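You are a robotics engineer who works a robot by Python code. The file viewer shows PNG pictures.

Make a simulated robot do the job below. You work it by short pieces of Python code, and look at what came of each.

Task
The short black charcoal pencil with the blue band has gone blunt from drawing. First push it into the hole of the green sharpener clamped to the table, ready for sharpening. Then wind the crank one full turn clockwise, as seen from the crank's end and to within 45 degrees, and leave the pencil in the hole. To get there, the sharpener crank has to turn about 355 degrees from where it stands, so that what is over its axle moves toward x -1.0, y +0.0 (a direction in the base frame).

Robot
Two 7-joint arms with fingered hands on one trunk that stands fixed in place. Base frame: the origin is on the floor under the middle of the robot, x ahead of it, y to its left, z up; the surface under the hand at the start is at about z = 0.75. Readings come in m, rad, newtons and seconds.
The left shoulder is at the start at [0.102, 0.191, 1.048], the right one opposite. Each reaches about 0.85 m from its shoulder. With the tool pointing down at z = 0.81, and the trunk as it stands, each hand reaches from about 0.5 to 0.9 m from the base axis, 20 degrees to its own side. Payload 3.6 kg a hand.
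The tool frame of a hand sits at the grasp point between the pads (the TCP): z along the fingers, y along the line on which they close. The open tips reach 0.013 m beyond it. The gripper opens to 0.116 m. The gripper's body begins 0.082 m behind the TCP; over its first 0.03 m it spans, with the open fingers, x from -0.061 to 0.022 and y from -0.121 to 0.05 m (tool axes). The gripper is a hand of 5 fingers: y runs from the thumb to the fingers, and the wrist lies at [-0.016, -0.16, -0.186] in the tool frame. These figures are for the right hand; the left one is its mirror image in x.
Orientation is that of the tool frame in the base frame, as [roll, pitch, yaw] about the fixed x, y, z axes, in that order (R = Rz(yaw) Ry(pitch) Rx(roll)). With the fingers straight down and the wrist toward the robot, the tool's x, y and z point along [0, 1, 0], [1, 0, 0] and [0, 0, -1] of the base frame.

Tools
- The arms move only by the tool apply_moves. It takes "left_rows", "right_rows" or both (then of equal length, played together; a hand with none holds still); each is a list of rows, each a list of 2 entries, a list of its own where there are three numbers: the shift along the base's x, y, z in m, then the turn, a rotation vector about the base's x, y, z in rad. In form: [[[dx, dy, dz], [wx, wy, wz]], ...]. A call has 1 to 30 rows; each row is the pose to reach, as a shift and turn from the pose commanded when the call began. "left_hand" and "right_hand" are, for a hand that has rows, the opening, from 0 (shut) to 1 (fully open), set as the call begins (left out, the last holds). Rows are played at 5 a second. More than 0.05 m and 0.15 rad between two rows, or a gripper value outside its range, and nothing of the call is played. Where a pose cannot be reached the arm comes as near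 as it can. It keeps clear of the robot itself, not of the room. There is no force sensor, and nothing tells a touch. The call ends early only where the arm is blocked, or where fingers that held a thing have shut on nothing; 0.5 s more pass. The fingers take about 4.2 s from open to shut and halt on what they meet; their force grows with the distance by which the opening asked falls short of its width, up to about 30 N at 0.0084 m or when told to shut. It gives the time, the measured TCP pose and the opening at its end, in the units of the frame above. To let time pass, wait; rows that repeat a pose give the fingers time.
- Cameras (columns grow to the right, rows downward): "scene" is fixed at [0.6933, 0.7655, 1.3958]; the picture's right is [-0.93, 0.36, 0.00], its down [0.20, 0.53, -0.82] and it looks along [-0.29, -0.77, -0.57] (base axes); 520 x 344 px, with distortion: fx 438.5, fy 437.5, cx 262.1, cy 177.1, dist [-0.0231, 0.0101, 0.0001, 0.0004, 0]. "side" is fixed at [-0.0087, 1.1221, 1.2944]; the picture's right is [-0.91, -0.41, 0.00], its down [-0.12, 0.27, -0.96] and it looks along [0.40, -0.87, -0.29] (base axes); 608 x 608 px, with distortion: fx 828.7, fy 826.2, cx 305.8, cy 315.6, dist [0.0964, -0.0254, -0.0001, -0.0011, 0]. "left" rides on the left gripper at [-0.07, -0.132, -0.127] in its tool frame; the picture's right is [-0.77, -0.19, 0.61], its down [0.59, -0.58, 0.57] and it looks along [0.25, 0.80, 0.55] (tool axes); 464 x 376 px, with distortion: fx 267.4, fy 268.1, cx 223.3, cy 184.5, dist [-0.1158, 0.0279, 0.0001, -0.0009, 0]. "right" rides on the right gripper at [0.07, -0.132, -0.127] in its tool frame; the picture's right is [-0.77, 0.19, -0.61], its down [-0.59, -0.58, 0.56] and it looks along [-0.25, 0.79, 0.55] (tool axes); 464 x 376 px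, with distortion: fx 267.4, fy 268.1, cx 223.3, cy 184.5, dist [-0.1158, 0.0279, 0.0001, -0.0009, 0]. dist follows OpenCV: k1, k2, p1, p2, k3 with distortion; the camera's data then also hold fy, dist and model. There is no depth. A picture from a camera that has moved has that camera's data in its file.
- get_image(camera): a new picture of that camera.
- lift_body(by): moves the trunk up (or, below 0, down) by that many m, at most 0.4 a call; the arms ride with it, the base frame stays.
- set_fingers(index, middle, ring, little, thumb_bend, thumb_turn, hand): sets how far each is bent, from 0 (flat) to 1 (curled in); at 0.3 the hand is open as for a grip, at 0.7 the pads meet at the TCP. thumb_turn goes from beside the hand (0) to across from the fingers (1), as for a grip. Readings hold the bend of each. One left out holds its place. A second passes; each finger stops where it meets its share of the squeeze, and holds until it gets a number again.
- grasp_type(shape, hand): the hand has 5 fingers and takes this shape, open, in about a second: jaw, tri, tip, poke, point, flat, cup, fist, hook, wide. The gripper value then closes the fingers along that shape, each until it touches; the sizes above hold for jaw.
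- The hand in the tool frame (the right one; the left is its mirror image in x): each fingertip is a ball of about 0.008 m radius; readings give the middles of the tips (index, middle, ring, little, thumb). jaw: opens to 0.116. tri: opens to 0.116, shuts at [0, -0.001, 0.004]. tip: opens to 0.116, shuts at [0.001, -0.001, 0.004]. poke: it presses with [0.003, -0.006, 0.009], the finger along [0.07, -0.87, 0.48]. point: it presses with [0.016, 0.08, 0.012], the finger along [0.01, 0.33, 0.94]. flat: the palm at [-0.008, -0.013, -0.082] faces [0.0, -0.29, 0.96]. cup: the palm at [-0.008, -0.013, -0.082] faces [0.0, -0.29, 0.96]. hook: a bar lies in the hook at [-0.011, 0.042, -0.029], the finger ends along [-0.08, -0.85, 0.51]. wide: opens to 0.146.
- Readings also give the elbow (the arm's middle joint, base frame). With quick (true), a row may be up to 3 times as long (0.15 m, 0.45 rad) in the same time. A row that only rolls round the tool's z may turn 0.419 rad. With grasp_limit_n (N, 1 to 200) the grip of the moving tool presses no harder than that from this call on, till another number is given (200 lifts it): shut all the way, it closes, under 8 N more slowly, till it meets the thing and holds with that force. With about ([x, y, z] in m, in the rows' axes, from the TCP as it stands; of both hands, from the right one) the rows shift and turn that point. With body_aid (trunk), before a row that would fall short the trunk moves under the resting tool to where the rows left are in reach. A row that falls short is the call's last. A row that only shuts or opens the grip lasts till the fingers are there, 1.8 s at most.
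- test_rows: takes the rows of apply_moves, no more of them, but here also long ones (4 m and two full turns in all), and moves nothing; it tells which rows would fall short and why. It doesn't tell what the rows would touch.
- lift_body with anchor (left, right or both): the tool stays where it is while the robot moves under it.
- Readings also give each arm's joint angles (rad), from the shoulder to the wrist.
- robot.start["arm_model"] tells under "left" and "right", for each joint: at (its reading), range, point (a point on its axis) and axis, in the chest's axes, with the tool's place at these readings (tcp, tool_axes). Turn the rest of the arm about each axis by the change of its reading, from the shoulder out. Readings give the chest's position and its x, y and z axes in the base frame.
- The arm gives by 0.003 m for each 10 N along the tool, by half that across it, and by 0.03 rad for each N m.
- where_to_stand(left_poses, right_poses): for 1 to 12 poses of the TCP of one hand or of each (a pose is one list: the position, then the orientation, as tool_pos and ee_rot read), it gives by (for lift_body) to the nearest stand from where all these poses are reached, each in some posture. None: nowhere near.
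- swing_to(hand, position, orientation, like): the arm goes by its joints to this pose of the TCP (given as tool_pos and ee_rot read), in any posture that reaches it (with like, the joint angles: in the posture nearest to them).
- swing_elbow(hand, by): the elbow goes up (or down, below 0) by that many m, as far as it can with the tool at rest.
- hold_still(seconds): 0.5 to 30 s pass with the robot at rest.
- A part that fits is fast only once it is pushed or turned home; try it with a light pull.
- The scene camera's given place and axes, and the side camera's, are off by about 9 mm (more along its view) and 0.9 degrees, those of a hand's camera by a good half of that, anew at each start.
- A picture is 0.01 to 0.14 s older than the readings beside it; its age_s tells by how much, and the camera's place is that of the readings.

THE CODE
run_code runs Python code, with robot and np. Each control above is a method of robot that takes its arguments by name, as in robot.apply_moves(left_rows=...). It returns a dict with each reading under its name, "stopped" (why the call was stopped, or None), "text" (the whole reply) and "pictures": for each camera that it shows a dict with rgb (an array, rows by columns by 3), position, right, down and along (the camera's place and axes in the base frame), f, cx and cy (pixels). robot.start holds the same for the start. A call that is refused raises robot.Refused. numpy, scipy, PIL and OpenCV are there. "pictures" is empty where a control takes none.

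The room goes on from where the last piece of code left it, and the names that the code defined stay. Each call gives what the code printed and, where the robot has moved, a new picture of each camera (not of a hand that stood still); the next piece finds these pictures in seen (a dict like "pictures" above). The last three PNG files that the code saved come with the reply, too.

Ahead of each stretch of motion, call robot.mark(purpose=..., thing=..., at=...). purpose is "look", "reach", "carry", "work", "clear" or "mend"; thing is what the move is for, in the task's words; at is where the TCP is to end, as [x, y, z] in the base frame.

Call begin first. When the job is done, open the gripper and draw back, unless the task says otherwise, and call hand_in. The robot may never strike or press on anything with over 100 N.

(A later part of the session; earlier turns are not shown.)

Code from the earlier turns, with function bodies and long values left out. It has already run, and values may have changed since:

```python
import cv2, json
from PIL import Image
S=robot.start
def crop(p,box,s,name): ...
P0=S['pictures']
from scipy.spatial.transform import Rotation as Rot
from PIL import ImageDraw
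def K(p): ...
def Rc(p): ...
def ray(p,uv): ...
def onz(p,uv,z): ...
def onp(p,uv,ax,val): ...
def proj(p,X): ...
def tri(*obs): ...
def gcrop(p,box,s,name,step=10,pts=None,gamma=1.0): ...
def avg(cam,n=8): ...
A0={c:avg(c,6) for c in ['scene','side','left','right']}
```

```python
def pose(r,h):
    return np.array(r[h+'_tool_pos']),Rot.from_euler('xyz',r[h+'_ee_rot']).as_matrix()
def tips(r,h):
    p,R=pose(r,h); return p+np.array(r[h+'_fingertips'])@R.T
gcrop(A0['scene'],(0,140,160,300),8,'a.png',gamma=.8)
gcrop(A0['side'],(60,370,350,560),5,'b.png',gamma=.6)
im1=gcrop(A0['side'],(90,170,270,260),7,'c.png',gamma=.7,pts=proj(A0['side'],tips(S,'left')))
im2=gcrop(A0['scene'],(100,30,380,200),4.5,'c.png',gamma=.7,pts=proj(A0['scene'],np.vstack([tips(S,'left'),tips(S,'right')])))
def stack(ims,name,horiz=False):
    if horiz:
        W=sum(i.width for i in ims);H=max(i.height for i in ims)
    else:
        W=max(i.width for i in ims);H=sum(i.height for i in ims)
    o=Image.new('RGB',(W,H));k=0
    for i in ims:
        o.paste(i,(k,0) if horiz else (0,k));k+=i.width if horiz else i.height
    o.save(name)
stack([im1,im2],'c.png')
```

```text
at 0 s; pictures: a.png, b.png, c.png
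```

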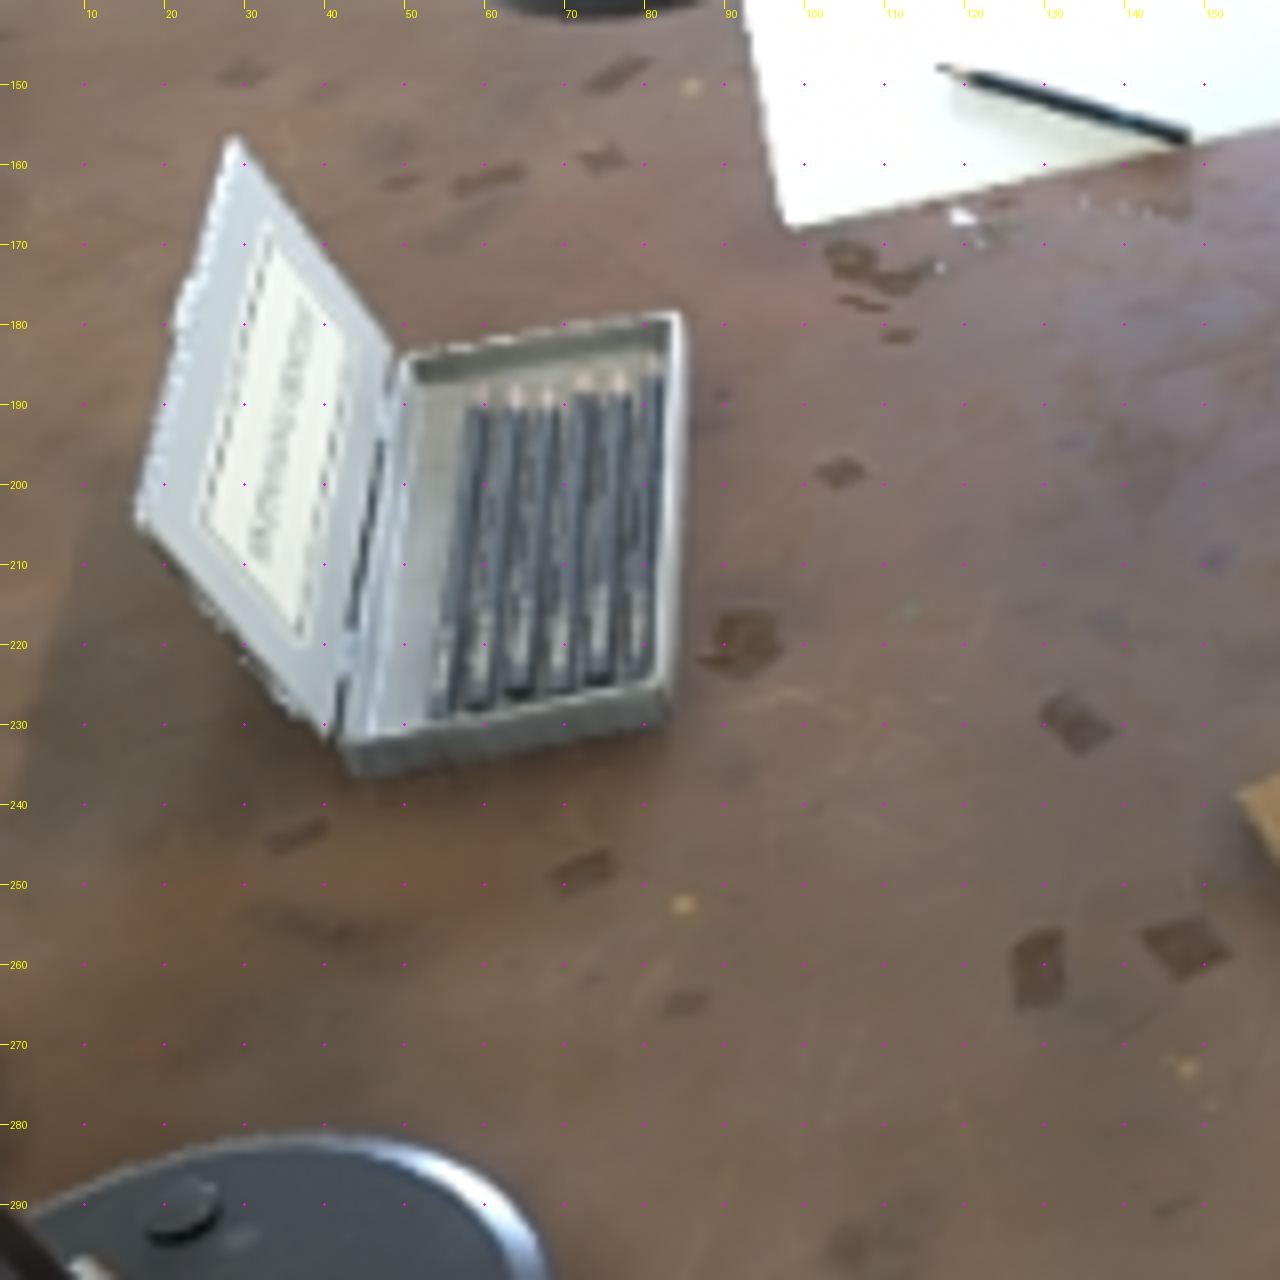

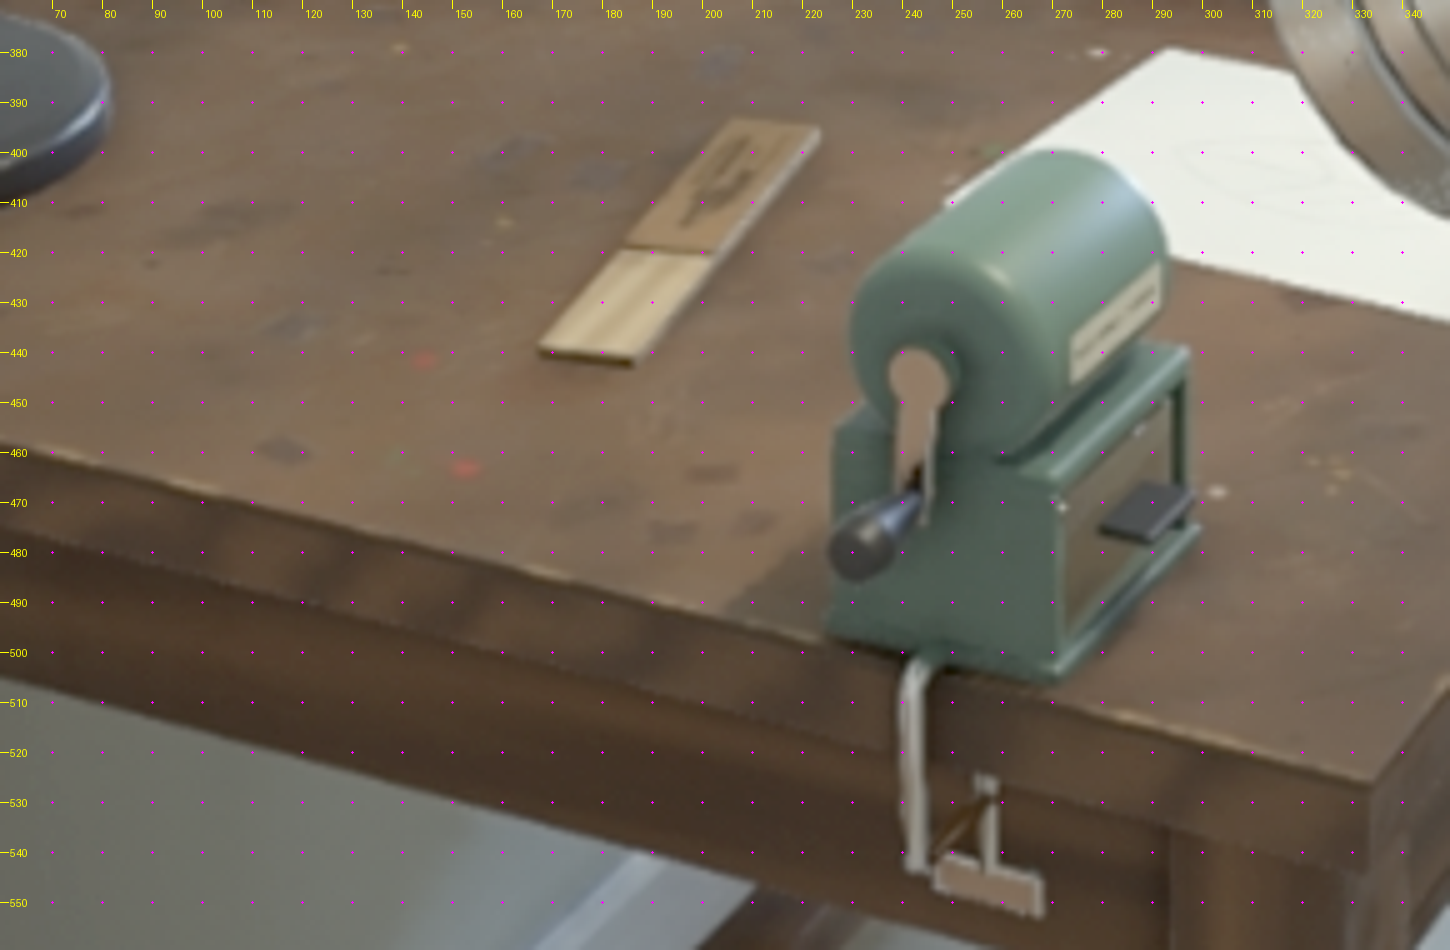

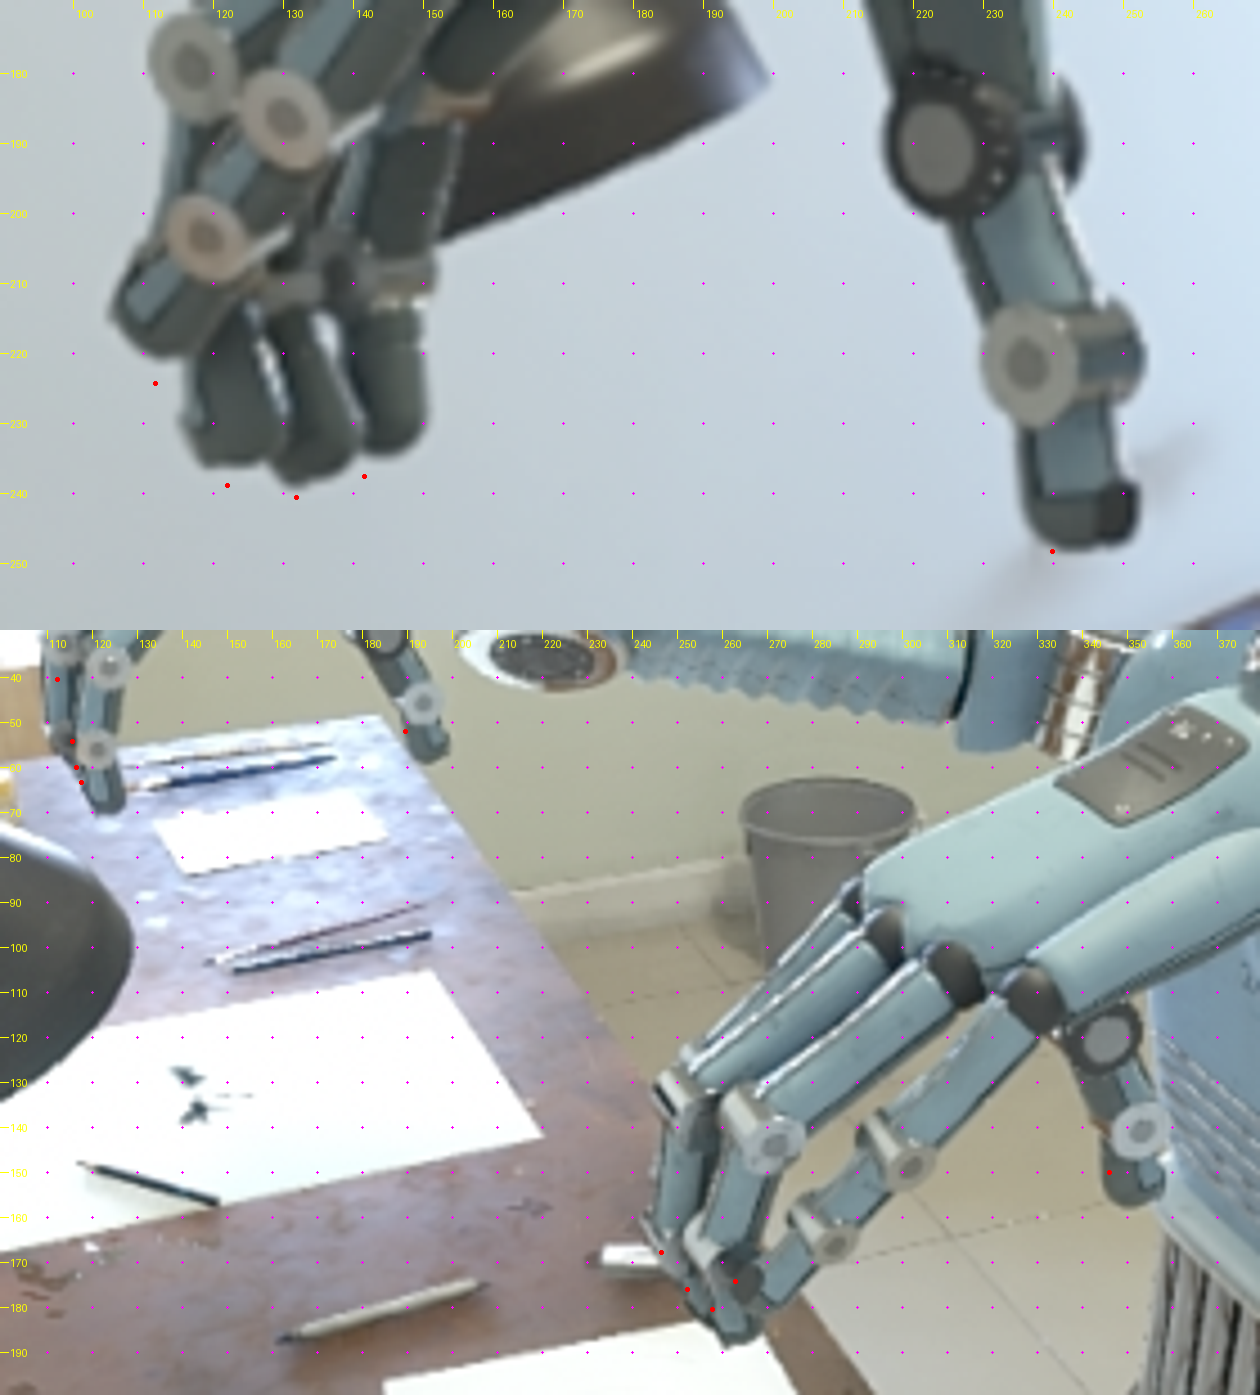

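```python
from scipy.optimize import least_squares
V={'sc':('scene',A0['scene']),'sd':('side',A0['side']),'r0':('right',A0['right']),'l0':('left',A0['left'])}
L={ # name: (on table?, obs)
'pA':(1,dict(sc=(184.3,196.2),sd=(292.7,379),r0=(107.8,369.8))),
'pB':(1,dict(sc=(195.8,235.8),r0=(26.2,321.3))),
'pC':(1,dict(sc=(286.2,215.8),sd=(370,438.7))),
'wd':(1,dict(sc=(177.3,201.4),sd=(279.3,380),r0=(106.8,353.5))),
'wb':(1,dict(sc=(119.7,166.5),sd=(275.4,335),r0=(218.8,341))),
'bP1':(1,dict(sc=(97.7,168),sd=(254.3,329))),
'bP2':(1,dict(sd=(307,295),r0=(306.5,360))),
'y1':(1,dict(sc=(84.8,252.5),sd=(139.5,379),r0=(117,228),l0=(405.7,116.6))),
'y2':(1,dict(sc=(147.8,273),sd=(160.3,414),r0=(35.8,239.3),l0=(401.3,172.3))),
'r1':(1,dict(sc=(174,301.5),sd=(144.5,441.7),l0=(373.5,210.2))),
'r2':(1,dict(sc=(206.6,314.4),sd=(152.6,463.2),l0=(365.7,243.7))),
's1':(0,dict(sc=(188,290.2),sd=(167.2,438.8),l0=(389.3,215))),
's2':(0,dict(sc=(201.5,283.4),sd=(186.3,440.7),l0=(403.2,224.3))),
's3':(0,dict(sc=(154.2,238.7),sd=(206,393.2),r0=(71.3,279),l0=(453,150.5))),
's4':(0,dict(sc=(166.7,233.5),sd=(223.3,395),r0=(64,295))),
'lb1':(0,dict(sd=(127,311.3),r0=(188.7,207.7),l0=(404.8,48.6),sc=(24.8,205.5))),
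'lb2':(0,dict(sd=(132.6,334.7),r0=(177.3,219.5),l0=(412.3,64.7),sc=(36.7,219.3))),
'lb3':(0,dict(sd=(175.7,292.3),r0=(234.3,244),sc=(33.3,168.5))),
'lb4':(0,dict(sd=(181.2,313.5),r0=(223.2,254.5))),
'tc':(1,dict(sc=(356.5,285),sd=(334,525.7))),
'ptip':(0,dict(sc=(116.5,147.8),r0=(253.3,359),sd=(297.5,320))),
'hub':(0,dict(sc=(303.6,275.2),sd=(243.2,444.8),l0=(393,334.7))),
'knob':(0,dict(sc=(307,299.7),sd=(231.5,479.3),l0=(382,347.5))),
'fp':(1,dict(sc=(140.7,84),sd=(422,277.7))),
}
tl,tr=tips(S,'left'),tips(S,'right')
KN=[('sd',tl[4],(242.5,241)),('sd',tl[0],(144.5,228.5)),('sd',tl[1],(134.5,232)),('sd',tl[2],(123.5,229.5)),('sd',tl[3],(113.5,214)),
    ('sc',tl[4],(351,151.5)),('sc',tr[4],(194.5,55)),('sc',tr[0],(123,66))]
CAMS=['scene','side','right','left']
def corr(p,c):
    R=Rc(p);q=dict(p);q['position']=np.array(p['position'])+R@c[:3]
    R2=R@Rot.from_rotvec(c[3:]).as_matrix();q['right'],q['down'],q['along']=R2.T;return q
CAL={c:np.zeros(6) for c in CAMS}
def BA(verbose=True):
    global CAL,ZT,LP,VC
    names=list(L)
    hv=[v for v in V if V[v][0] in('left','right')]
    X0=[tri(*[(corr(V[v][1],CAL[V[v][0]]),uv) for v,uv in L[n][1].items()])[0] for n in names]
    x0=np.concatenate([np.concatenate([CAL[c] for c in CAMS]),[.75],np.zeros(6*len(hv)),np.ravel(X0)])
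    def unpack(x):
        cal={c:x[6*i:6*i+6] for i,c in enumerate(CAMS)}
        dv={v:x[25+6*i:31+6*i] for i,v in enumerate(hv)}
        vs={v:corr(V[v][1],cal[V[v][0]]+dv.get(v,0)) for v in V}
        return cal,dv,vs,x[25+6*len(hv):].reshape(-1,3)
    def f(x):
        cal,dv,vs,X=unpack(x);r=[]
        for c in CAMS:
            k=1 if c in('scene','side') else .55
            r+=list(cal[c][:3]/(np.array([.005,.005,.008])*k))+list(cal[c][3:]/(.01*k))
        for v in hv: r+=list(dv[v][:3]/.0004)+list(dv[v][3:]/.0015)
        r.append((x[24]-.75)/.01)
        for v in V:
            idx=[i for i,n in enumerate(names) if v in L[n][1]]
            if idx: r+=list(((np.atleast_2d(proj(vs[v],X[idx]))-np.array([L[names[i]][1][v] for i in idx]))/.5).ravel())
        for i,n in enumerate(names):
            if L[n][0]: r.append((X[i,2]-x[24])/.0005)
        for v,Xk,uv in KN: r+=list((proj(vs[v],Xk)-uv)/1.3)
        return np.array(r)
    s=least_squares(f,x0,loss='soft_l1',x_scale=.01)
    CAL,dv,VC,X=unpack(s.x);ZT=s.x[24];LP=dict(zip(names,X))
    sd=np.sqrt(np.diag(np.linalg.inv(s.jac.T@s.jac)))
    print('ZT',ZT,sd[24],'cost',s.cost)
    for c in CAMS: print(c,CAL[c])
    if verbose:
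        for i,n in enumerate(names): print(n,X[i],sd[25+6*len(hv)+3*i:][:3],{v:tuple(np.round(proj(VC[v],X[i])-uv,1).tolist()) for v,uv in L[n][1].items()})
        print([np.round(proj(VC[v],Xk)-uv,1) for v,Xk,uv in KN])
BA()
print('butt',onz(VC['sc'],(148.3,156.7),ZT+.004),'tip',onz(VC['sc'],(116.5,147.8),ZT+.004))
```

```text
ZT 0.7463875586969584 0.0024589875092022053 cost 15.654306268312167
scene [-0.0056 -0.0034 -0.0095 -0.0023 -0.0037  0.0062]
side [ 0.0021 -0.0037  0.008  -0.0122 -0.0057 -0.0102]
right [ 0.0007 -0.0018 -0.0033  0.0019  0.0012 -0.0001]
left [ 0.0013  0.0004  0.0042 -0.0008  0.003   0.0028]
pA [ 0.5772 -0.1025  0.7465] [0.0019 0.0034 0.0025] {'sc': (0.1, 0.4), 'sd': (0.2, 0.1), 'r0': (0.2, -0.1)}
pB [0.5852 0.0461 0.7463] [0.0017 0.0027 0.0025] {'sc': (0.0, -0.2), 'r0': (-0.0, -0.1)}
pC [0.3731 0.0571 0.7463] [0.002  0.003  0.0025] {'sc': (0.1, 0.2), 'sd': (0.0, -0.2)}
wd [ 0.5975 -0.0893  0.7464] [0.0018 0.0033 0.0025] {'sc': (0.1, 0.1), 'sd': (-0.2, -0.2), 'r0': (0.0, 0.1)}
wb [ 0.712  -0.3007  0.7463] [0.0024 0.0048 0.0025] {'sc': (0.1, -0.0), 'sd': (-0.0, -0.1), 'r0': (0.0, -0.1)}
bP1 [ 0.7688 -0.3158  0.7463] [0.0028 0.0053 0.0025] {'sc': (0.2, -0.1), 'sd': (-0.2, -0.1)}
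bP2 [ 0.776  -0.5915  0.7464] [0.0035 0.0074 0.0025] {'sd': (-0.0, -0.1), 'r0': (-0.0, 0.0)}
y1 [0.8177 0.0122 0.7464] [0.0023 0.0031 0.0025] {'sc': (-0.1, 0.1), 'sd': (0.1, -0.1), 'r0': (-0.1, 0.0), 'l0': (0.0, -0.1)}
y2 [0.7021 0.1187 0.7464] [0.0018 0.0025 0.0025] {'sc': (-0.2, 0.1), 'sd': (-0.1, -0.1), 'r0': (-0.1, 0.1), 'l0': (0.2, 0.2)}
r1 [0.6674 0.209  0.7464] [0.0017 0.0022 0.0025] {'sc': (-0.1, 0.3), 'sd': (0.0, -0.2), 'l0': (0.1, 0.1)}
r2 [0.6181 0.2595 0.7465] [0.0015 0.002  0.0025] {'sc': (0.0, 0.4), 'sd': (-0.0, -0.0), 'l0': (0.3, -0.1)}
s1 [0.6373 0.195  0.751 ] [0.0016 0.0022 0.0026] {'sc': (-0.2, 0.0), 'sd': (0.1, -0.1), 'l0': (0.0, 0.3)}
s2 [0.6085 0.1884 0.7508] [0.0015 0.0022 0.0025] {'sc': (0.1, 0.2), 'sd': (0.3, 0.0), 'l0': (-0.2, -0.3)}
s3 [0.6732 0.0278 0.7515] [0.0018 0.0029 0.0026] {'sc': (-0.2, -0.1), 'sd': (0.5, 0.3), 'r0': (-0.2, -0.0), 'l0': (-0.3, -0.4)}
s4 [0.6442 0.0222 0.7519] [0.0017 0.0029 0.0025] {'sc': (0.1, -0.0), 'sd': (0.1, 0.1), 'r0': (0.0, -0.1)}
lb1 [ 0.9173 -0.0935  0.8257] [0.0027 0.0038 0.0025] {'sd': (-0.2, 0.3), 'r0': (-0.1, -0.1), 'l0': (0.2, -0.0), 'sc': (0.0, -0.5)}
lb2 [ 0.9061 -0.0925  0.7824] [0.0027 0.0038 0.0026] {'sd': (0.2, -0.2), 'r0': (0.1, 0.1), 'l0': (-0.1, 0.3), 'sc': (-0.1, 0.1)}
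lb3 [ 0.9053 -0.2378  0.8271] [0.003  0.0047 0.0026] {'sd': (-0.2, 0.2), 'r0': (0.3, -0.1), 'sc': (0.3, -0.1)}
lb4 [ 0.8941 -0.238   0.7843] [0.0033 0.0049 0.0029] {'sd': (-0.1, -0.1), 'r0': (-0.0, 0.2)}
tc [0.3292 0.2971 0.7463] [0.0019 0.0021 0.0025] {'sc': (0.1, 0.0), 'sd': (-0.0, -0.1)}
ptip [ 0.7103 -0.4009  0.7492] [0.0028 0.0058 0.0031] {'sc': (0.0, 0.0), 'r0': (0.0, 0.1), 'sd': (-0.1, -0.0)}
hub [0.4503 0.3039 0.8305] [0.0014 0.0017 0.002 ] {'sc': (-0.2, -0.5), 'sd': (-0.7, 0.1), 'l0': (0.2, 0.3)}
knob [0.4526 0.3275 0.7939] [0.0014 0.0018 0.0023] {'sc': (0.1, -0.5), 'sd': (0.3, 0.4), 'l0': (-0.4, -0.3)}
fp [ 0.5775 -0.8581  0.7465] [0.0041 0.0099 0.0025] {'sc': (-0.3, -0.1), 'sd': (0.1, 0.5)}
[array([ 0.1, -0.6]), array([-0.6, -0.2]), array([-0.4, -0.6]), array([0.6, 0. ]), array([0.2, 0.8]), array([-0.4,  0.1]), array([-0.3, -0.4]), array([0.3, 0.4])]
butt [ 0.6317 -0.3157  0.7504] tip [ 0.7103 -0.399   0.7504]
at 0 s; pictures: none, as the robot has not moved
```

```python
tipP=np.array([.7103,-.4005,.750]);buttP=np.array([.6317,-.316,.750])
dP=(tipP-buttP)/np.linalg.norm(tipP-buttP);print(dP,np.degrees(np.arctan2(dP[1],dP[0])),np.linalg.norm(tipP-buttP))
def Rxz(x,z):
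    x=np.array(x,float);x/=np.linalg.norm(x);z=np.array(z,float);z-=x*(z@x);z/=np.linalg.norm(z);return np.array([x,np.cross(z,x),z]).T
def pl(p,R): return list(map(float,p))+list(map(float,Rot.from_matrix(R).as_euler('xyz')))
def rv(ax,deg): return Rot.from_rotvec(np.array(ax,float)/np.linalg.norm(ax)*np.radians(deg)).as_matrix()
g=buttP+.025*dP;g[2]=.76
RA=Rxz(dP,[0,0,-1]);RB=Rxz(-dP,[0,0,-1])
for n,R in(('A',RA),('B',RB)):
    r=robot.where_to_stand(right_poses=[pl(g,R)]);print(n,r['text'])
ins=np.array([.45,.15,.83])
for a in(-30,0,30,60):
    r=robot.where_to_stand(right_poses=[pl(ins,rv([0,-1,0],a)@Rxz([0,1,0],[0,0,-1]))]);print('insA',a,r['text'])
for a in(0,20,40,60,90):
    r=robot.where_to_stand(right_poses=[pl(ins,rv([0,-1,0],a)@Rxz([0,-1,0],[0,0,-1]))]);print('insB',a,r['text'])
print('lamp top',tri((VC['sc'],(49,52)),(VC['sd'],(127,120)),(VC['r0'],(214,25))))
print('lamp rim',tri((VC['sc'],(92,112)),(VC['sd'],(165,188)),(VC['r0'],(160,128))))
```

```text
[ 0.6811 -0.7322  0.    ] -47.07172141746741 0.1154045493037428
A by: -0.2
B by: -0.1
insA -30 by: 0.0
insA 0 by: 0.0
insA 30 by: 0.0
insA 60 by: 0.0
insB 0 by: -0.2
insB 20 by: -0.1
insB 40 by: -0.1
insB 60 by: 0.0
insB 90 by: 0.0
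lamp top (array([0.7691, 0.07  , 1.1922]), [array([-0.3, -0.8]), array([-0.2, -0.2]), array([-1. ,  1.1])])
lamp rim (array([0.7274, 0.0486, 1.083 ]), [array([ 2.1, -4. ]), array([-2.5,  5.5]), array([ 2.5, -2. ])])
at 0 s; pictures: scene, side
```

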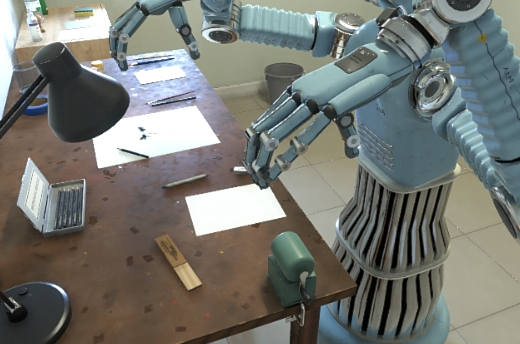

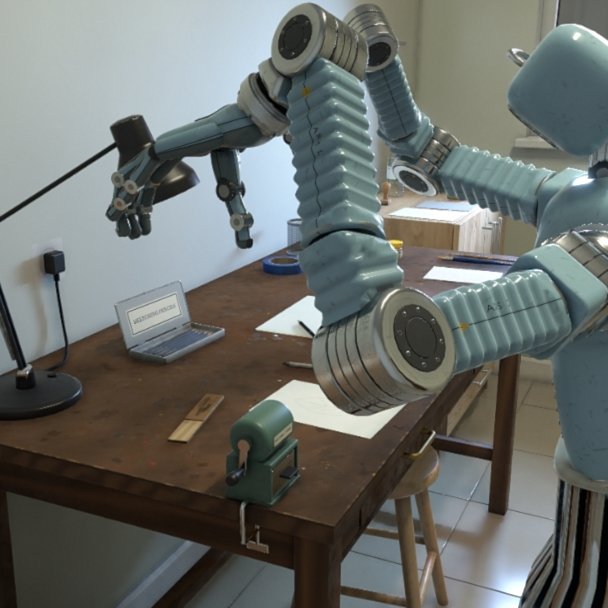

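```python
AM=S['arm_model']
def fk(h,q,full=False):
    m=AM[h];T=np.eye(4);pts=[]
    for i in range(7):
        a=np.array(m['axis'][i]);a=a/np.linalg.norm(a);p=np.array(m['point'][i])
        pts.append(T[:3,:3]@p+T[:3,3])
        R=cv2.Rodrigues(a*(q[i]-m['at'][i]))[0];M=np.eye(4);M[:3,:3]=R;M[:3,3]=p-R@p;T=T@M
    P=T[:3,:3]@np.array(m['tcp'])+T[:3,3];R=T[:3,:3]@np.array(m['tool_axes']).T
    return (P,R,np.array(pts)) if full else (P,R)
def chest(r): return np.array(r['chest position']),np.array(r['chest axes']).T
def fkb(h,q,ch):
    P,R,pts=fk(h,q,True);return ch[0]+ch[1]@P,ch[1]@R,ch[0]+pts@ch[1].T
print(fkb('right',S['right_joint angles'],chest(S)))
def ik(h,p,R,ch,q0,w=1e-3):
    rg=np.array(AM[h]['range']);q0=np.clip(q0,rg[:,0]+1e-3,rg[:,1]-1e-3)
    def f(q):
        P,Q,_=fkb(h,q,ch);return np.concatenate([P-p,.3*cv2.Rodrigues(Q@R.T)[0].ravel(),w*(q-q0)])
    s=least_squares(f,q0,bounds=(rg[:,0],rg[:,1]),max_nfev=60);return s.x,np.linalg.norm(s.fun[:6])
def iks(h,p,R,ch,n=10):
    rg=np.array(AM[h]['range']);rng=np.random.default_rng(0);out=[]
    for i in range(n):
        q,e=ik(h,p,R,ch,rng.uniform(rg[:,0],rg[:,1])*.7)
        out.append((round(e,4),np.round(q,2),np.round(fkb(h,q,ch)[2][3],2)))
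    return sorted(out,key=lambda t:t[0])
for n,R in(('A',RA),('B',RB)):
    print(n)
    for o in iks('right',g,R,chest(S),8): print(o)
pR,RR=pose(S,'right')
for n,R in(('A',RA),('B',RB)):
    w=Rot.from_matrix(R@RR.T).as_rotvec()
    print(n,robot.test_rows(right_rows=[[list(g+[0,0,.12]-pR),list(w)],[list(g-pR),list(w)]])['text'])
```

```text
(array([ 0.5966, -0.0403,  1.1236]), array([[ 0.0022,  1.    , -0.0009],
       [ 1.    , -0.0022, -0.0007],
       [-0.0007, -0.0009, -1.    ]]), array([[ 0.0858, -0.1248,  1.0449],
       [ 0.1101, -0.1856,  1.0634],
       [ 0.1975, -0.2174,  1.074 ],
       [ 0.4066, -0.2706,  1.1183],
       [ 0.4352, -0.206 ,  1.1842],
       [ 0.4367, -0.056 ,  1.3101],
       [ 0.4775, -0.0561,  1.2733]]))
A
(np.float64(0.0413), array([ 1.61,  0.26,  1.55,  0.19,  1.25,  1.87, -0.96]), array([ 0.42, -0.2 ,  1.01]))
(np.float64(0.0413), array([ 1.57,  0.43, -1.12,  0.19, -2.3 ,  1.97, -0.78]), array([ 0.42, -0.2 ,  1.01]))
(np.float64(0.0413), array([ 1.66,  0.27,  2.08,  0.19,  0.74,  1.83, -0.93]), array([ 0.42, -0.2 ,  1.01]))
(np.float64(0.0413), array([ 1.58,  0.44, -1.24,  0.19,  0.97, -1.96,  2.37]), array([ 0.42, -0.2 ,  1.01]))
(np.float64(0.0413), array([ 1.61,  0.26,  1.5 ,  0.2 , -1.83, -1.88,  2.17]), array([ 0.42, -0.2 ,  1.01]))
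(np.float64(0.0413), array([ 1.59,  0.26,  1.31,  0.2 , -1.65, -1.9 ,  2.17]), array([ 0.42, -0.2 ,  1.01]))
(np.float64(0.0413), array([ 1.62,  0.44, -1.59,  0.19, -1.82,  1.93, -0.76]), array([ 0.42, -0.2 ,  1.01]))
(np.float64(0.0413), array([ 1.58,  0.26,  1.19,  0.19, -1.53, -1.91,  2.17]), array([ 0.42, -0.2 ,  1.01]))
B
(np.float64(0.0), array([ 1.77,  1.32, -2.26,  1.24, -2.86, -0.59, -1.74]), array([ 0.31, -0.42,  1.11]))
(np.float64(0.0), array([ 1.6 ,  0.25,  1.94,  1.24, -0.62, -1.75, -1.94]), array([ 0.42, -0.2 ,  0.99]))
(np.float64(0.0), array([ 0.73,  1.02, -0.17,  1.22, -1.54,  1.12,  2.3 ]), array([ 0.26, -0.43,  0.92]))
(np.float64(0.0), array([ 0.72,  0.85,  0.1 ,  1.22, -1.78,  1.3 ,  2.28]), array([ 0.27, -0.4 ,  0.88]))
(np.float64(0.0), array([ 1.77,  1.32, -2.26,  1.24, -2.86, -0.59, -1.74]), array([ 0.31, -0.42,  1.11]))
(np.float64(0.0), array([ 1.77,  1.32, -2.26,  1.24, -2.86, -0.59, -1.74]), array([ 0.31, -0.42,  1.11]))
(np.float64(0.0001), array([ 0.75,  0.71,  0.29,  1.22,  1.17, -1.44, -0.91]), array([ 0.28, -0.37,  0.86]))
(np.float64(0.062), array([ 1.39,  0.83, -2.42,  0.03,  0.6 ,  1.36,  1.6 ]), array([ 0.37, -0.34,  0.97]))
A right hand would fall short: row 1, 2 (row 1: joint 6 at its end (1 is at the shoulder); short by 0.043 m and 0.262 rad; the last pose is in reach with the trunk moved by -0.1 m; with body_aid the robot looks for a place from which the rows are in reach)
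right fingertips at the last pose, as now bent (base frame): [[0.605, -0.386, 0.756], [0.592, -0.372, 0.756], [0.58, -0.359, 0.761], [0.569, -0.347, 0.781], [0.697, -0.289, 0.757]]
B every row is in reach
right fingertips at the last pose, as now bent (base frame): [[0.69, -0.283, 0.756], [0.703, -0.297, 0.756], [0.715, -0.31, 0.761], [0.726, -0.322, 0.781], [0.599, -0.38, 0.757]]
at 0 s; pictures: scene, side
```

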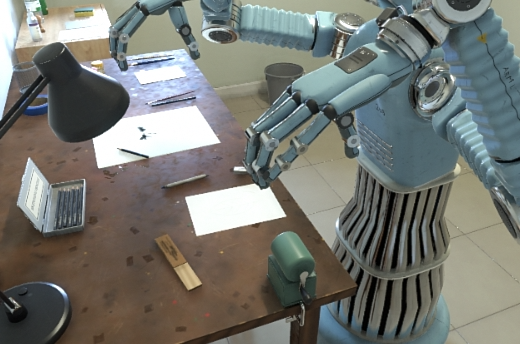

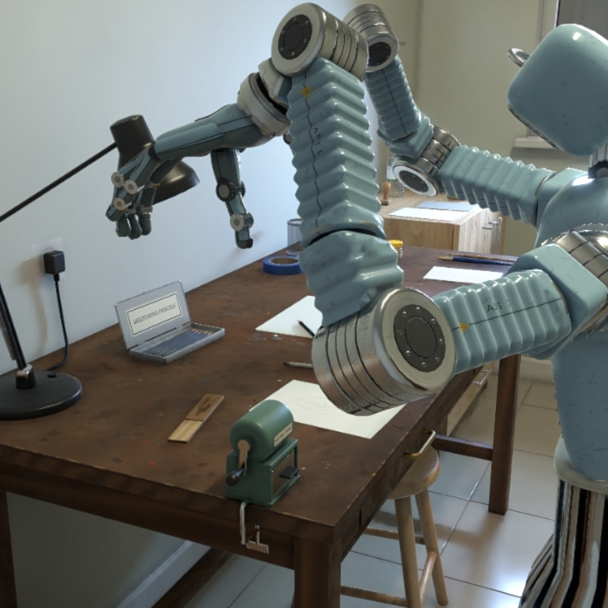

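```python
def row(p,R,p0,R0): return [list(map(float,np.array(p)-p0)),list(map(float,Rot.from_matrix(R@R0.T).as_rotvec()))]
for a in (0,20,30,40,50,60,75):
    RI=rv([0,-1,0],a)@Rxz([0,-1,0],[0,0,-1])
    W=[(g+[0,0,.1],RB),(g,RB),(g+[0,0,.08],RB),([.45,.03,.83],RI),([.45,.17,.83],RI)]
    print(a,robot.test_rows(right_rows=[row(p,R,pR,RR) for p,R in W])['text'])
pL,RL=pose(S,'left')
C=np.array([.4503,.328,.8305])
for b in (0,-20,-45,-70,20):
    # tool z=-y, tool y = forward tilted by b (negative = down)
    y=np.array([np.cos(np.radians(b)),0,np.sin(np.radians(b))]);z=np.array([0,-1.,0]);RK=np.array([np.cross(y,z),y,z]).T
    W=[(C+[0,.07,-.036],RK)]+[(C+.036*np.array([np.sin(t),0,-np.cos(t)]),RK) for t in np.linspace(0,2*np.pi,9)]
    print(b,robot.test_rows(left_rows=[row(p,R,pL,RL) for p,R in W])['text'])
```

```text
0 right hand would fall short: row 5 (row 5: joint 6 at its end (1 is at the shoulder); short by 0.04 m and 0.0 rad; the last pose is in reach with the trunk moved by -0.1 m; with body_aid the robot looks for a place from which the rows are in reach)
right fingertips at the last pose, as now bent (base frame): [[0.383, 0.161, 0.826], [0.383, 0.18, 0.826], [0.383, 0.198, 0.831], [0.383, 0.214, 0.851], [0.516, 0.17, 0.827]]
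20 every row is in reach
right fingertips at the last pose, as now bent (base frame): [[0.389, 0.161, 0.804], [0.389, 0.18, 0.804], [0.387, 0.198, 0.808], [0.38, 0.214, 0.827], [0.513, 0.17, 0.85]]
30 right hand would fall short: row 4, 5 (row 4: joint 6, 7 at its end (1 is at the shoulder); short by 0.178 m and 1.641 rad; another posture of the arm reaches the last pose; with body_aid the robot looks for a place from which the rows are in reach)
right fingertips at the last pose, as now bent (base frame): [[0.394, 0.161, 0.793], [0.394, 0.18, 0.793], [0.392, 0.198, 0.798], [0.382, 0.214, 0.815], [0.509, 0.17, 0.861]]
40 right hand would fall short: row 4, 5 (row 4: joint 6, 7 at its end (1 is at the shoulder); short by 0.178 m and 1.641 rad; another posture of the arm reaches the last pose; with body_aid the robot looks for a place from which the rows are in reach)
right fingertips at the last pose, as now bent (base frame): [[0.402, 0.161, 0.785], [0.402, 0.18, 0.785], [0.398, 0.198, 0.788], [0.385, 0.214, 0.804], [0.503, 0.17, 0.871]]
50 right hand would fall short: row 4, 5 (row 4: joint 6, 7 at its end (1 is at the shoulder); short by 0.174 m and 1.588 rad; another posture of the arm reaches the last pose; with body_aid the robot looks for a place from which the rows are in reach)
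right fingertips at the last pose, as now bent (base frame): [[0.41, 0.161, 0.777], [0.41, 0.18, 0.777], [0.406, 0.198, 0.78], [0.391, 0.214, 0.793], [0.495, 0.17, 0.88]]
60 right hand would fall short: row 4, 5 (row 4: joint 6, 7 at its end (1 is at the shoulder); short by 0.167 m and 1.518 rad; another posture of the arm reaches the last pose; with body_aid the robot looks for a place from which the rows are in reach)
right fingertips at the last pose, as now bent (base frame): [[0.42, 0.161, 0.771], [0.42, 0.18, 0.771], [0.416, 0.198, 0.774], [0.399, 0.214, 0.784], [0.486, 0.17, 0.887]]
75 right hand would fall short: row 4, 5 (row 4: joint 6, 7 at its end (1 is at the shoulder); short by 0.144 m and 1.292 rad; another posture of the arm reaches the last pose; with body_aid the robot looks for a place from which the rows are in reach)
right fingertips at the last pose, as now bent (base frame): [[0.437, 0.161, 0.766], [0.437, 0.18, 0.766], [0.432, 0.198, 0.767], [0.412, 0.214, 0.772], [0.47, 0.17, 0.894]]
0 every row is in reach
left fingertips at the last pose, as now bent (base frame): [[0.516, 0.322, 0.804], [0.516, 0.322, 0.785], [0.516, 0.327, 0.767], [0.516, 0.347, 0.751], [0.383, 0.323, 0.795]]
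-20 every row is in reach
left fingertips at the last pose, as now bent (base frame): [[0.515, 0.322, 0.781], [0.508, 0.322, 0.763], [0.502, 0.327, 0.746], [0.497, 0.347, 0.731], [0.387, 0.323, 0.818]]
-45 every row is in reach
left fingertips at the last pose, as now bent (base frame): [[0.503, 0.322, 0.755], [0.489, 0.322, 0.741], [0.477, 0.327, 0.729], [0.465, 0.347, 0.717], [0.402, 0.323, 0.842]]
-70 every row is in reach
left fingertips at the last pose, as now bent (base frame): [[0.481, 0.322, 0.736], [0.463, 0.322, 0.73], [0.446, 0.327, 0.723], [0.431, 0.347, 0.718], [0.427, 0.323, 0.858]]
20 every row is in reach
left fingertips at the last pose, as now bent (base frame): [[0.509, 0.322, 0.826], [0.515, 0.322, 0.808], [0.521, 0.327, 0.791], [0.527, 0.347, 0.776], [0.387, 0.323, 0.772]]
at 0 s; pictures: scene, side
```

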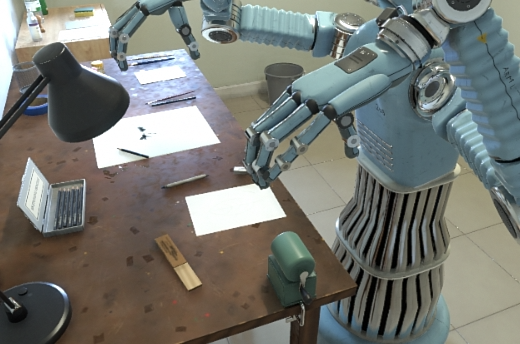

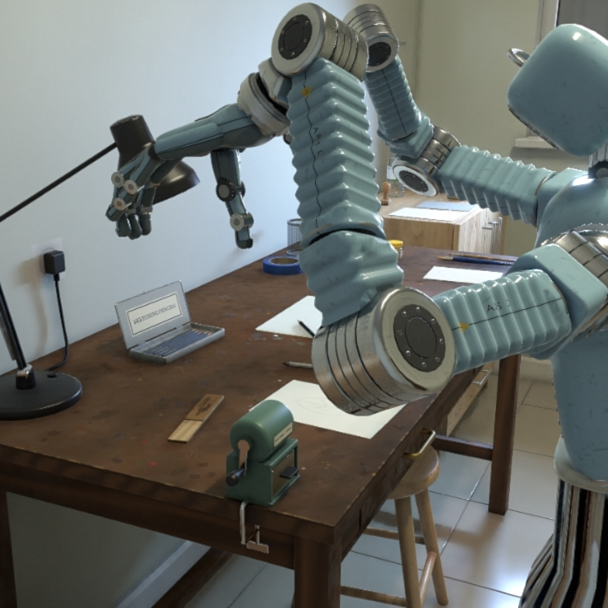

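```python
def margin(h,q):
    rg=np.array(AM[h]['range']);return np.minimum(q-rg[:,0],rg[:,1]-q).min()
import time;t0=time.time()
ch=chest(S)
for a in (20,40,60):
    RI=rv([0,-1,0],a)@Rxz([0,-1,0],[0,0,-1])
    print('a',a)
    for e,q,el in iks('right',np.array([.45,.165,.83]),RI,ch,12):
        if e<.002: print('  ',q,el,round(margin('right',q),2))
print('A ins')
for e,q,el in iks('right',np.array([.45,.165,.83]),Rxz([0,1,0],[0,0,-1]),ch,8):
    if e<.002: print('  ',q,el,round(margin('right',q),2))
print(time.time()-t0)
```

```text
a 20
   [ 2.37 -0.03 -2.38  0.92  0.08  1.44  0.72] [ 0.35 -0.01  1.17] 0.19
   [ 1.64 -0.02 -0.8   0.92 -1.62  2.01  1.29] [ 0.39 -0.06  1.  ] -0.0
   [ 1.67  0.01 -0.87  0.92 -1.53  1.96  1.29] [ 0.39 -0.07  1.01] 0.05
   [ 1.64 -0.02 -0.8   0.92 -1.62  2.01  1.29] [ 0.39 -0.06  1.  ] -0.0
   [ 1.91  0.12 -1.39  0.93 -1.    1.68  1.2 ] [ 0.4  -0.07  1.08] 0.33
   [ 2.43 -0.1  -2.55  0.92 -2.86 -1.45 -2.52] [0.34 0.01 1.17] 0.0
   [ 1.64 -0.02 -0.8   0.92  1.52 -2.01 -1.85] [ 0.39 -0.06  1.  ] -0.0
   [ 2.    0.13 -1.57  0.93 -0.82  1.6   1.14] [ 0.4  -0.07  1.1 ] 0.41
   [ 2.01  0.13 -1.58  0.93 -0.81  1.6   1.13] [ 0.4  -0.07  1.1 ] 0.41
a 40
   [ 2.55  0.09 -2.21  1.36 -0.27  0.97  0.98] [ 0.33 -0.03  1.23] 0.36
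   [ 1.53  0.01 -0.81  1.36 -1.9   2.01  1.5 ] [ 0.39 -0.08  0.97] -0.0
   [ 1.53  0.01 -0.81  1.36  1.24 -2.01 -1.64] [ 0.39 -0.08  0.97] -0.0
   [ 1.58  0.06 -0.89  1.36 -1.81  1.94  1.52] [ 0.4  -0.09  0.99] 0.07
   [ 1.6   0.08 -0.92  1.36 -1.77  1.91  1.53] [ 0.4  -0.09  0.99] 0.1
   [ 1.53  0.01 -0.81  1.36 -1.9   2.01  1.5 ] [ 0.39 -0.08  0.97] -0.0
   [ 1.72  0.16 -1.08  1.36  1.55 -1.75 -1.6 ] [ 0.41 -0.1   1.03] 0.26
   [ 1.53  0.01 -0.81  1.36  1.24 -2.01 -1.64] [ 0.39 -0.08  0.97] -0.0
   [ 1.53  0.01 -0.81  1.36  1.24 -2.01 -1.64] [ 0.39 -0.08  0.97] -0.0
   [ 2.19  0.24 -1.72  1.37 -0.95  1.23  1.39] [ 0.39 -0.09  1.17] 0.64
   [ 2.22  0.24 -1.75  1.37 -0.92  1.21  1.37] [ 0.39 -0.08  1.17] 0.64
a 60
   [ 1.5   0.03 -0.95  1.65 -2.16  2.01  1.65] [ 0.39 -0.09  0.96] -0.0
   [ 1.49  0.03 -0.95  1.65  0.98 -2.01 -1.49] [ 0.39 -0.09  0.96] -0.0
   [ 1.51  0.04 -0.96  1.65 -2.14  1.99  1.66] [ 0.39 -0.09  0.96] 0.02
   [ 1.5   0.03 -0.95  1.65 -2.16  2.01  1.65] [ 0.39 -0.09  0.96] -0.0
   [ 1.49  0.03 -0.95  1.65  0.98 -2.01 -1.49] [ 0.39 -0.09  0.96] -0.0
   [ 1.49  0.03 -0.95  1.65  0.98 -2.01 -1.49] [ 0.39 -0.09  0.96] -0.0
   [ 1.49  0.03 -0.95  1.65  0.98 -2.01 -1.49] [ 0.39 -0.09  0.96] -0.0
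   [ 2.36  0.22 -1.81  1.66 -1.27  1.02  1.79] [ 0.37 -0.07  1.21] 0.61
   [ 2.48  0.18 -1.93  1.66 -1.13  0.89  1.73] [ 0.34 -0.05  1.23] 0.49
   [ 2.73  0.04 -2.18  1.65 -0.66  0.64  1.44] [ 0.28 -0.01  1.27] 0.24
A ins
   [ 0.8  -0.34 -0.81  1.93  2.54  2.01 -2.42] [ 0.23 -0.04  0.81] -0.0
   [ 1.64  0.17 -1.29  1.96 -2.54  2.01 -1.26] [ 0.41 -0.11  1.  ] -0.0
   [ 0.72 -0.4  -0.78  1.93 -0.69 -1.95  0.64] [ 0.21 -0.03  0.8 ] 0.0
   [ 0.72 -0.4  -0.78  1.93 -0.69 -1.95  0.64] [ 0.21 -0.03  0.8 ] 0.0
   [ 1.85  0.22 -1.45  1.96 -2.33  1.84 -1.06] [ 0.41 -0.11  1.07] 0.17
   [ 2.32  0.2  -1.79  1.96 -2.02  1.41 -0.76] [ 0.37 -0.06  1.19] 0.55
1.6265482902526855
at 0 s; pictures: none, as the robot has not moved
```

```python
from scipy.spatial.transform import Slerp, RotationSpline
from scipy.interpolate import CubicSpline, PchipInterpolator
CMD={'right':(pR.copy(),Rxz([0,1,0],[0,0,-1])),'left':(pL.copy(),Rxz([0,1,0],[0,0,-1]))}
def path(h,W,v=.03,w=.1,nmin=2,start=None):
    p0,R0=start or CMD[h]
    P=np.array([p0]+[np.array(p,float) for p,R in W]);Rs=Rot.from_matrix([R0]+[R for p,R in W])
    seg=np.maximum(np.linalg.norm(np.diff(P,axis=0),axis=1)/v,(Rs[1:]*Rs[:-1].inv()).magnitude()/w)+1e-6
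    s=np.concatenate([[0],np.cumsum(seg)])
    n=max(nmin,int(np.ceil(s[-1]))+2) if s[-1]>1 else nmin
    n=min(n,30)
    vel=np.minimum(1,np.minimum(np.arange(1,n+1),np.arange(n,0,-1))/3.);u=np.cumsum(vel)/vel.sum()*s[-1];u=np.minimum(u,s[-1])
    if len(W)==1: fp=lambda t:P[0]+np.outer(t/s[-1],P[1]-P[0]);fr=Slerp(s,Rs)
    else: fp=PchipInterpolator(s,P);fr=RotationSpline(s,Rs)
    return list(zip(fp(u),fr(u).as_matrix()))
def rows_of(h,PR): return [row(p,R,*CMD[h]) for p,R in PR]
LAST=S
def play(h,PR,hand=None,**kw):
    global LAST
    k={h+'_rows':rows_of(h,PR)}
    if hand is not None:k[h+'_hand']=hand
    r=robot.apply_moves(**k,**kw);LAST=r
    if r['stopped'] is None: CMD[h]=(np.array(PR[-1][0]),np.array(PR[-1][1]))
    else: print('STOPPED',r['stopped'],r['text']);CMD[h]=pose(r,h)
    p,R=pose(r,h)
    print('t',r['t'],'pos',p,'err mm',np.round((p-PR[-1][0])*1e3,1),'rot err',np.round(Rot.from_matrix(R@PR[-1][1].T).as_rotvec(),4),'open',r[h+'_opening'])
    print(' q',r[h+'_joint angles'],'elbow',r[h+'_elbow'],'chest',r['chest position'],'\n tips',r[h+'_fingertips'],r[h+'_bend'])
    return r
def test(h,PR): print(robot.test_rows(**{h+'_rows':rows_of(h,PR)})['text'])
g=buttP+.021*dP;g[2]=.76
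PR=path('right',[(g+[0,0,.10],RB)])
test('right',PR);print(len(PR))
robot.mark(purpose='reach',thing='short black charcoal pencil with the blue band',at=[float(x) for x in g])
r=robot.grasp_type(shape='tri',hand='right');print(r['text'])
r=play('right',PR,hand=.4)
A1=avg('right',4)
gcrop(A1,(0,0,464,376),3,'a.png',step=20,gamma=.8)
```

```text
every row is in reach
right fingertips at the last pose, as now bent (base frame): [[0.687, -0.28, 0.856], [0.7, -0.294, 0.856], [0.712, -0.307, 0.861], [0.723, -0.319, 0.881], [0.596, -0.377, 0.857]]
16
t: 0.9
left_tool_pos: [0.4853, 0.3523, 1.1047]
left_ee_rot: [3.141, 0.002, 1.572]
left_opening: 0.116
left_shape: jaw
left_bend: [0.3, 0.3, 0.3, 0.3, 0.3, 0.98]
left_fingertips: [[-0.0094, 0.0666, 0.005], [0.0097, 0.0662, 0.0049], [0.0278, 0.0659, -0.0006], [0.044, 0.0658, -0.0197], [-0.0002, -0.0664, 0.0034]]
left_joint angles: [0.84, 1.438, 0.445, 1.997, 1.393, -1.859, 0.532]
left_elbow: [0.2133, 0.4852, 1.0517]
right_tool_pos: [0.5978, -0.0388, 1.1233]
right_ee_rot: [-3.141, -0.001, 1.571]
right_opening: 0.1066
right_shape: tri
right_bend: [0.3, 0.3, 0.92, 0.92, 0.36, 0.98]
right_fingertips: [[0.0102, 0.0654, 0.0051], [-0.0101, 0.0666, 0.0052], [-0.0255, -0.0253, -0.0456], [-0.0381, -0.0276, -0.0525], [0.0, -0.0662, 0.0038]]
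right_joint angles: [1.796, 0.731, -0.555, 1.752, 0.916, -2.011, 1.009]
right_elbow: [0.4078, -0.268, 1.1197]
trunk travel left (down, up): [-0.242, 0.521]
chest position: [0.0667, 0.0001, 1.0492]
chest axes: [[0.9749, 0.0, -0.2226], [-0.0001, 1.0, -0.0003], [0.2226, 0.0003, 0.9749]]
t 4.6 pos [ 0.6449 -0.3306  0.8603] err mm [-1.1  0.8  0.3] rot err [-0.0032  0.002  -0.001 ] open 0.0482
 q [0.848, 1.206, -0.244, 1.326, 1.724, -1.171, -0.679] elbow [0.2579, -0.4538, 0.9777] chest [0.0666, -0.0002, 1.0493] 
 tips [[0.0091, 0.031, 0.0038], [-0.0096, 0.0316, 0.0053], [-0.0251, -0.0271, -0.0504], [-0.037, -0.0295, -0.0598], [-0.0004, -0.0319, 0.0046]] [0.54, 0.54, 0.95, 0.96, 0.53, 1.0]
at 5 s; pictures: scene, right, side, a.png
```

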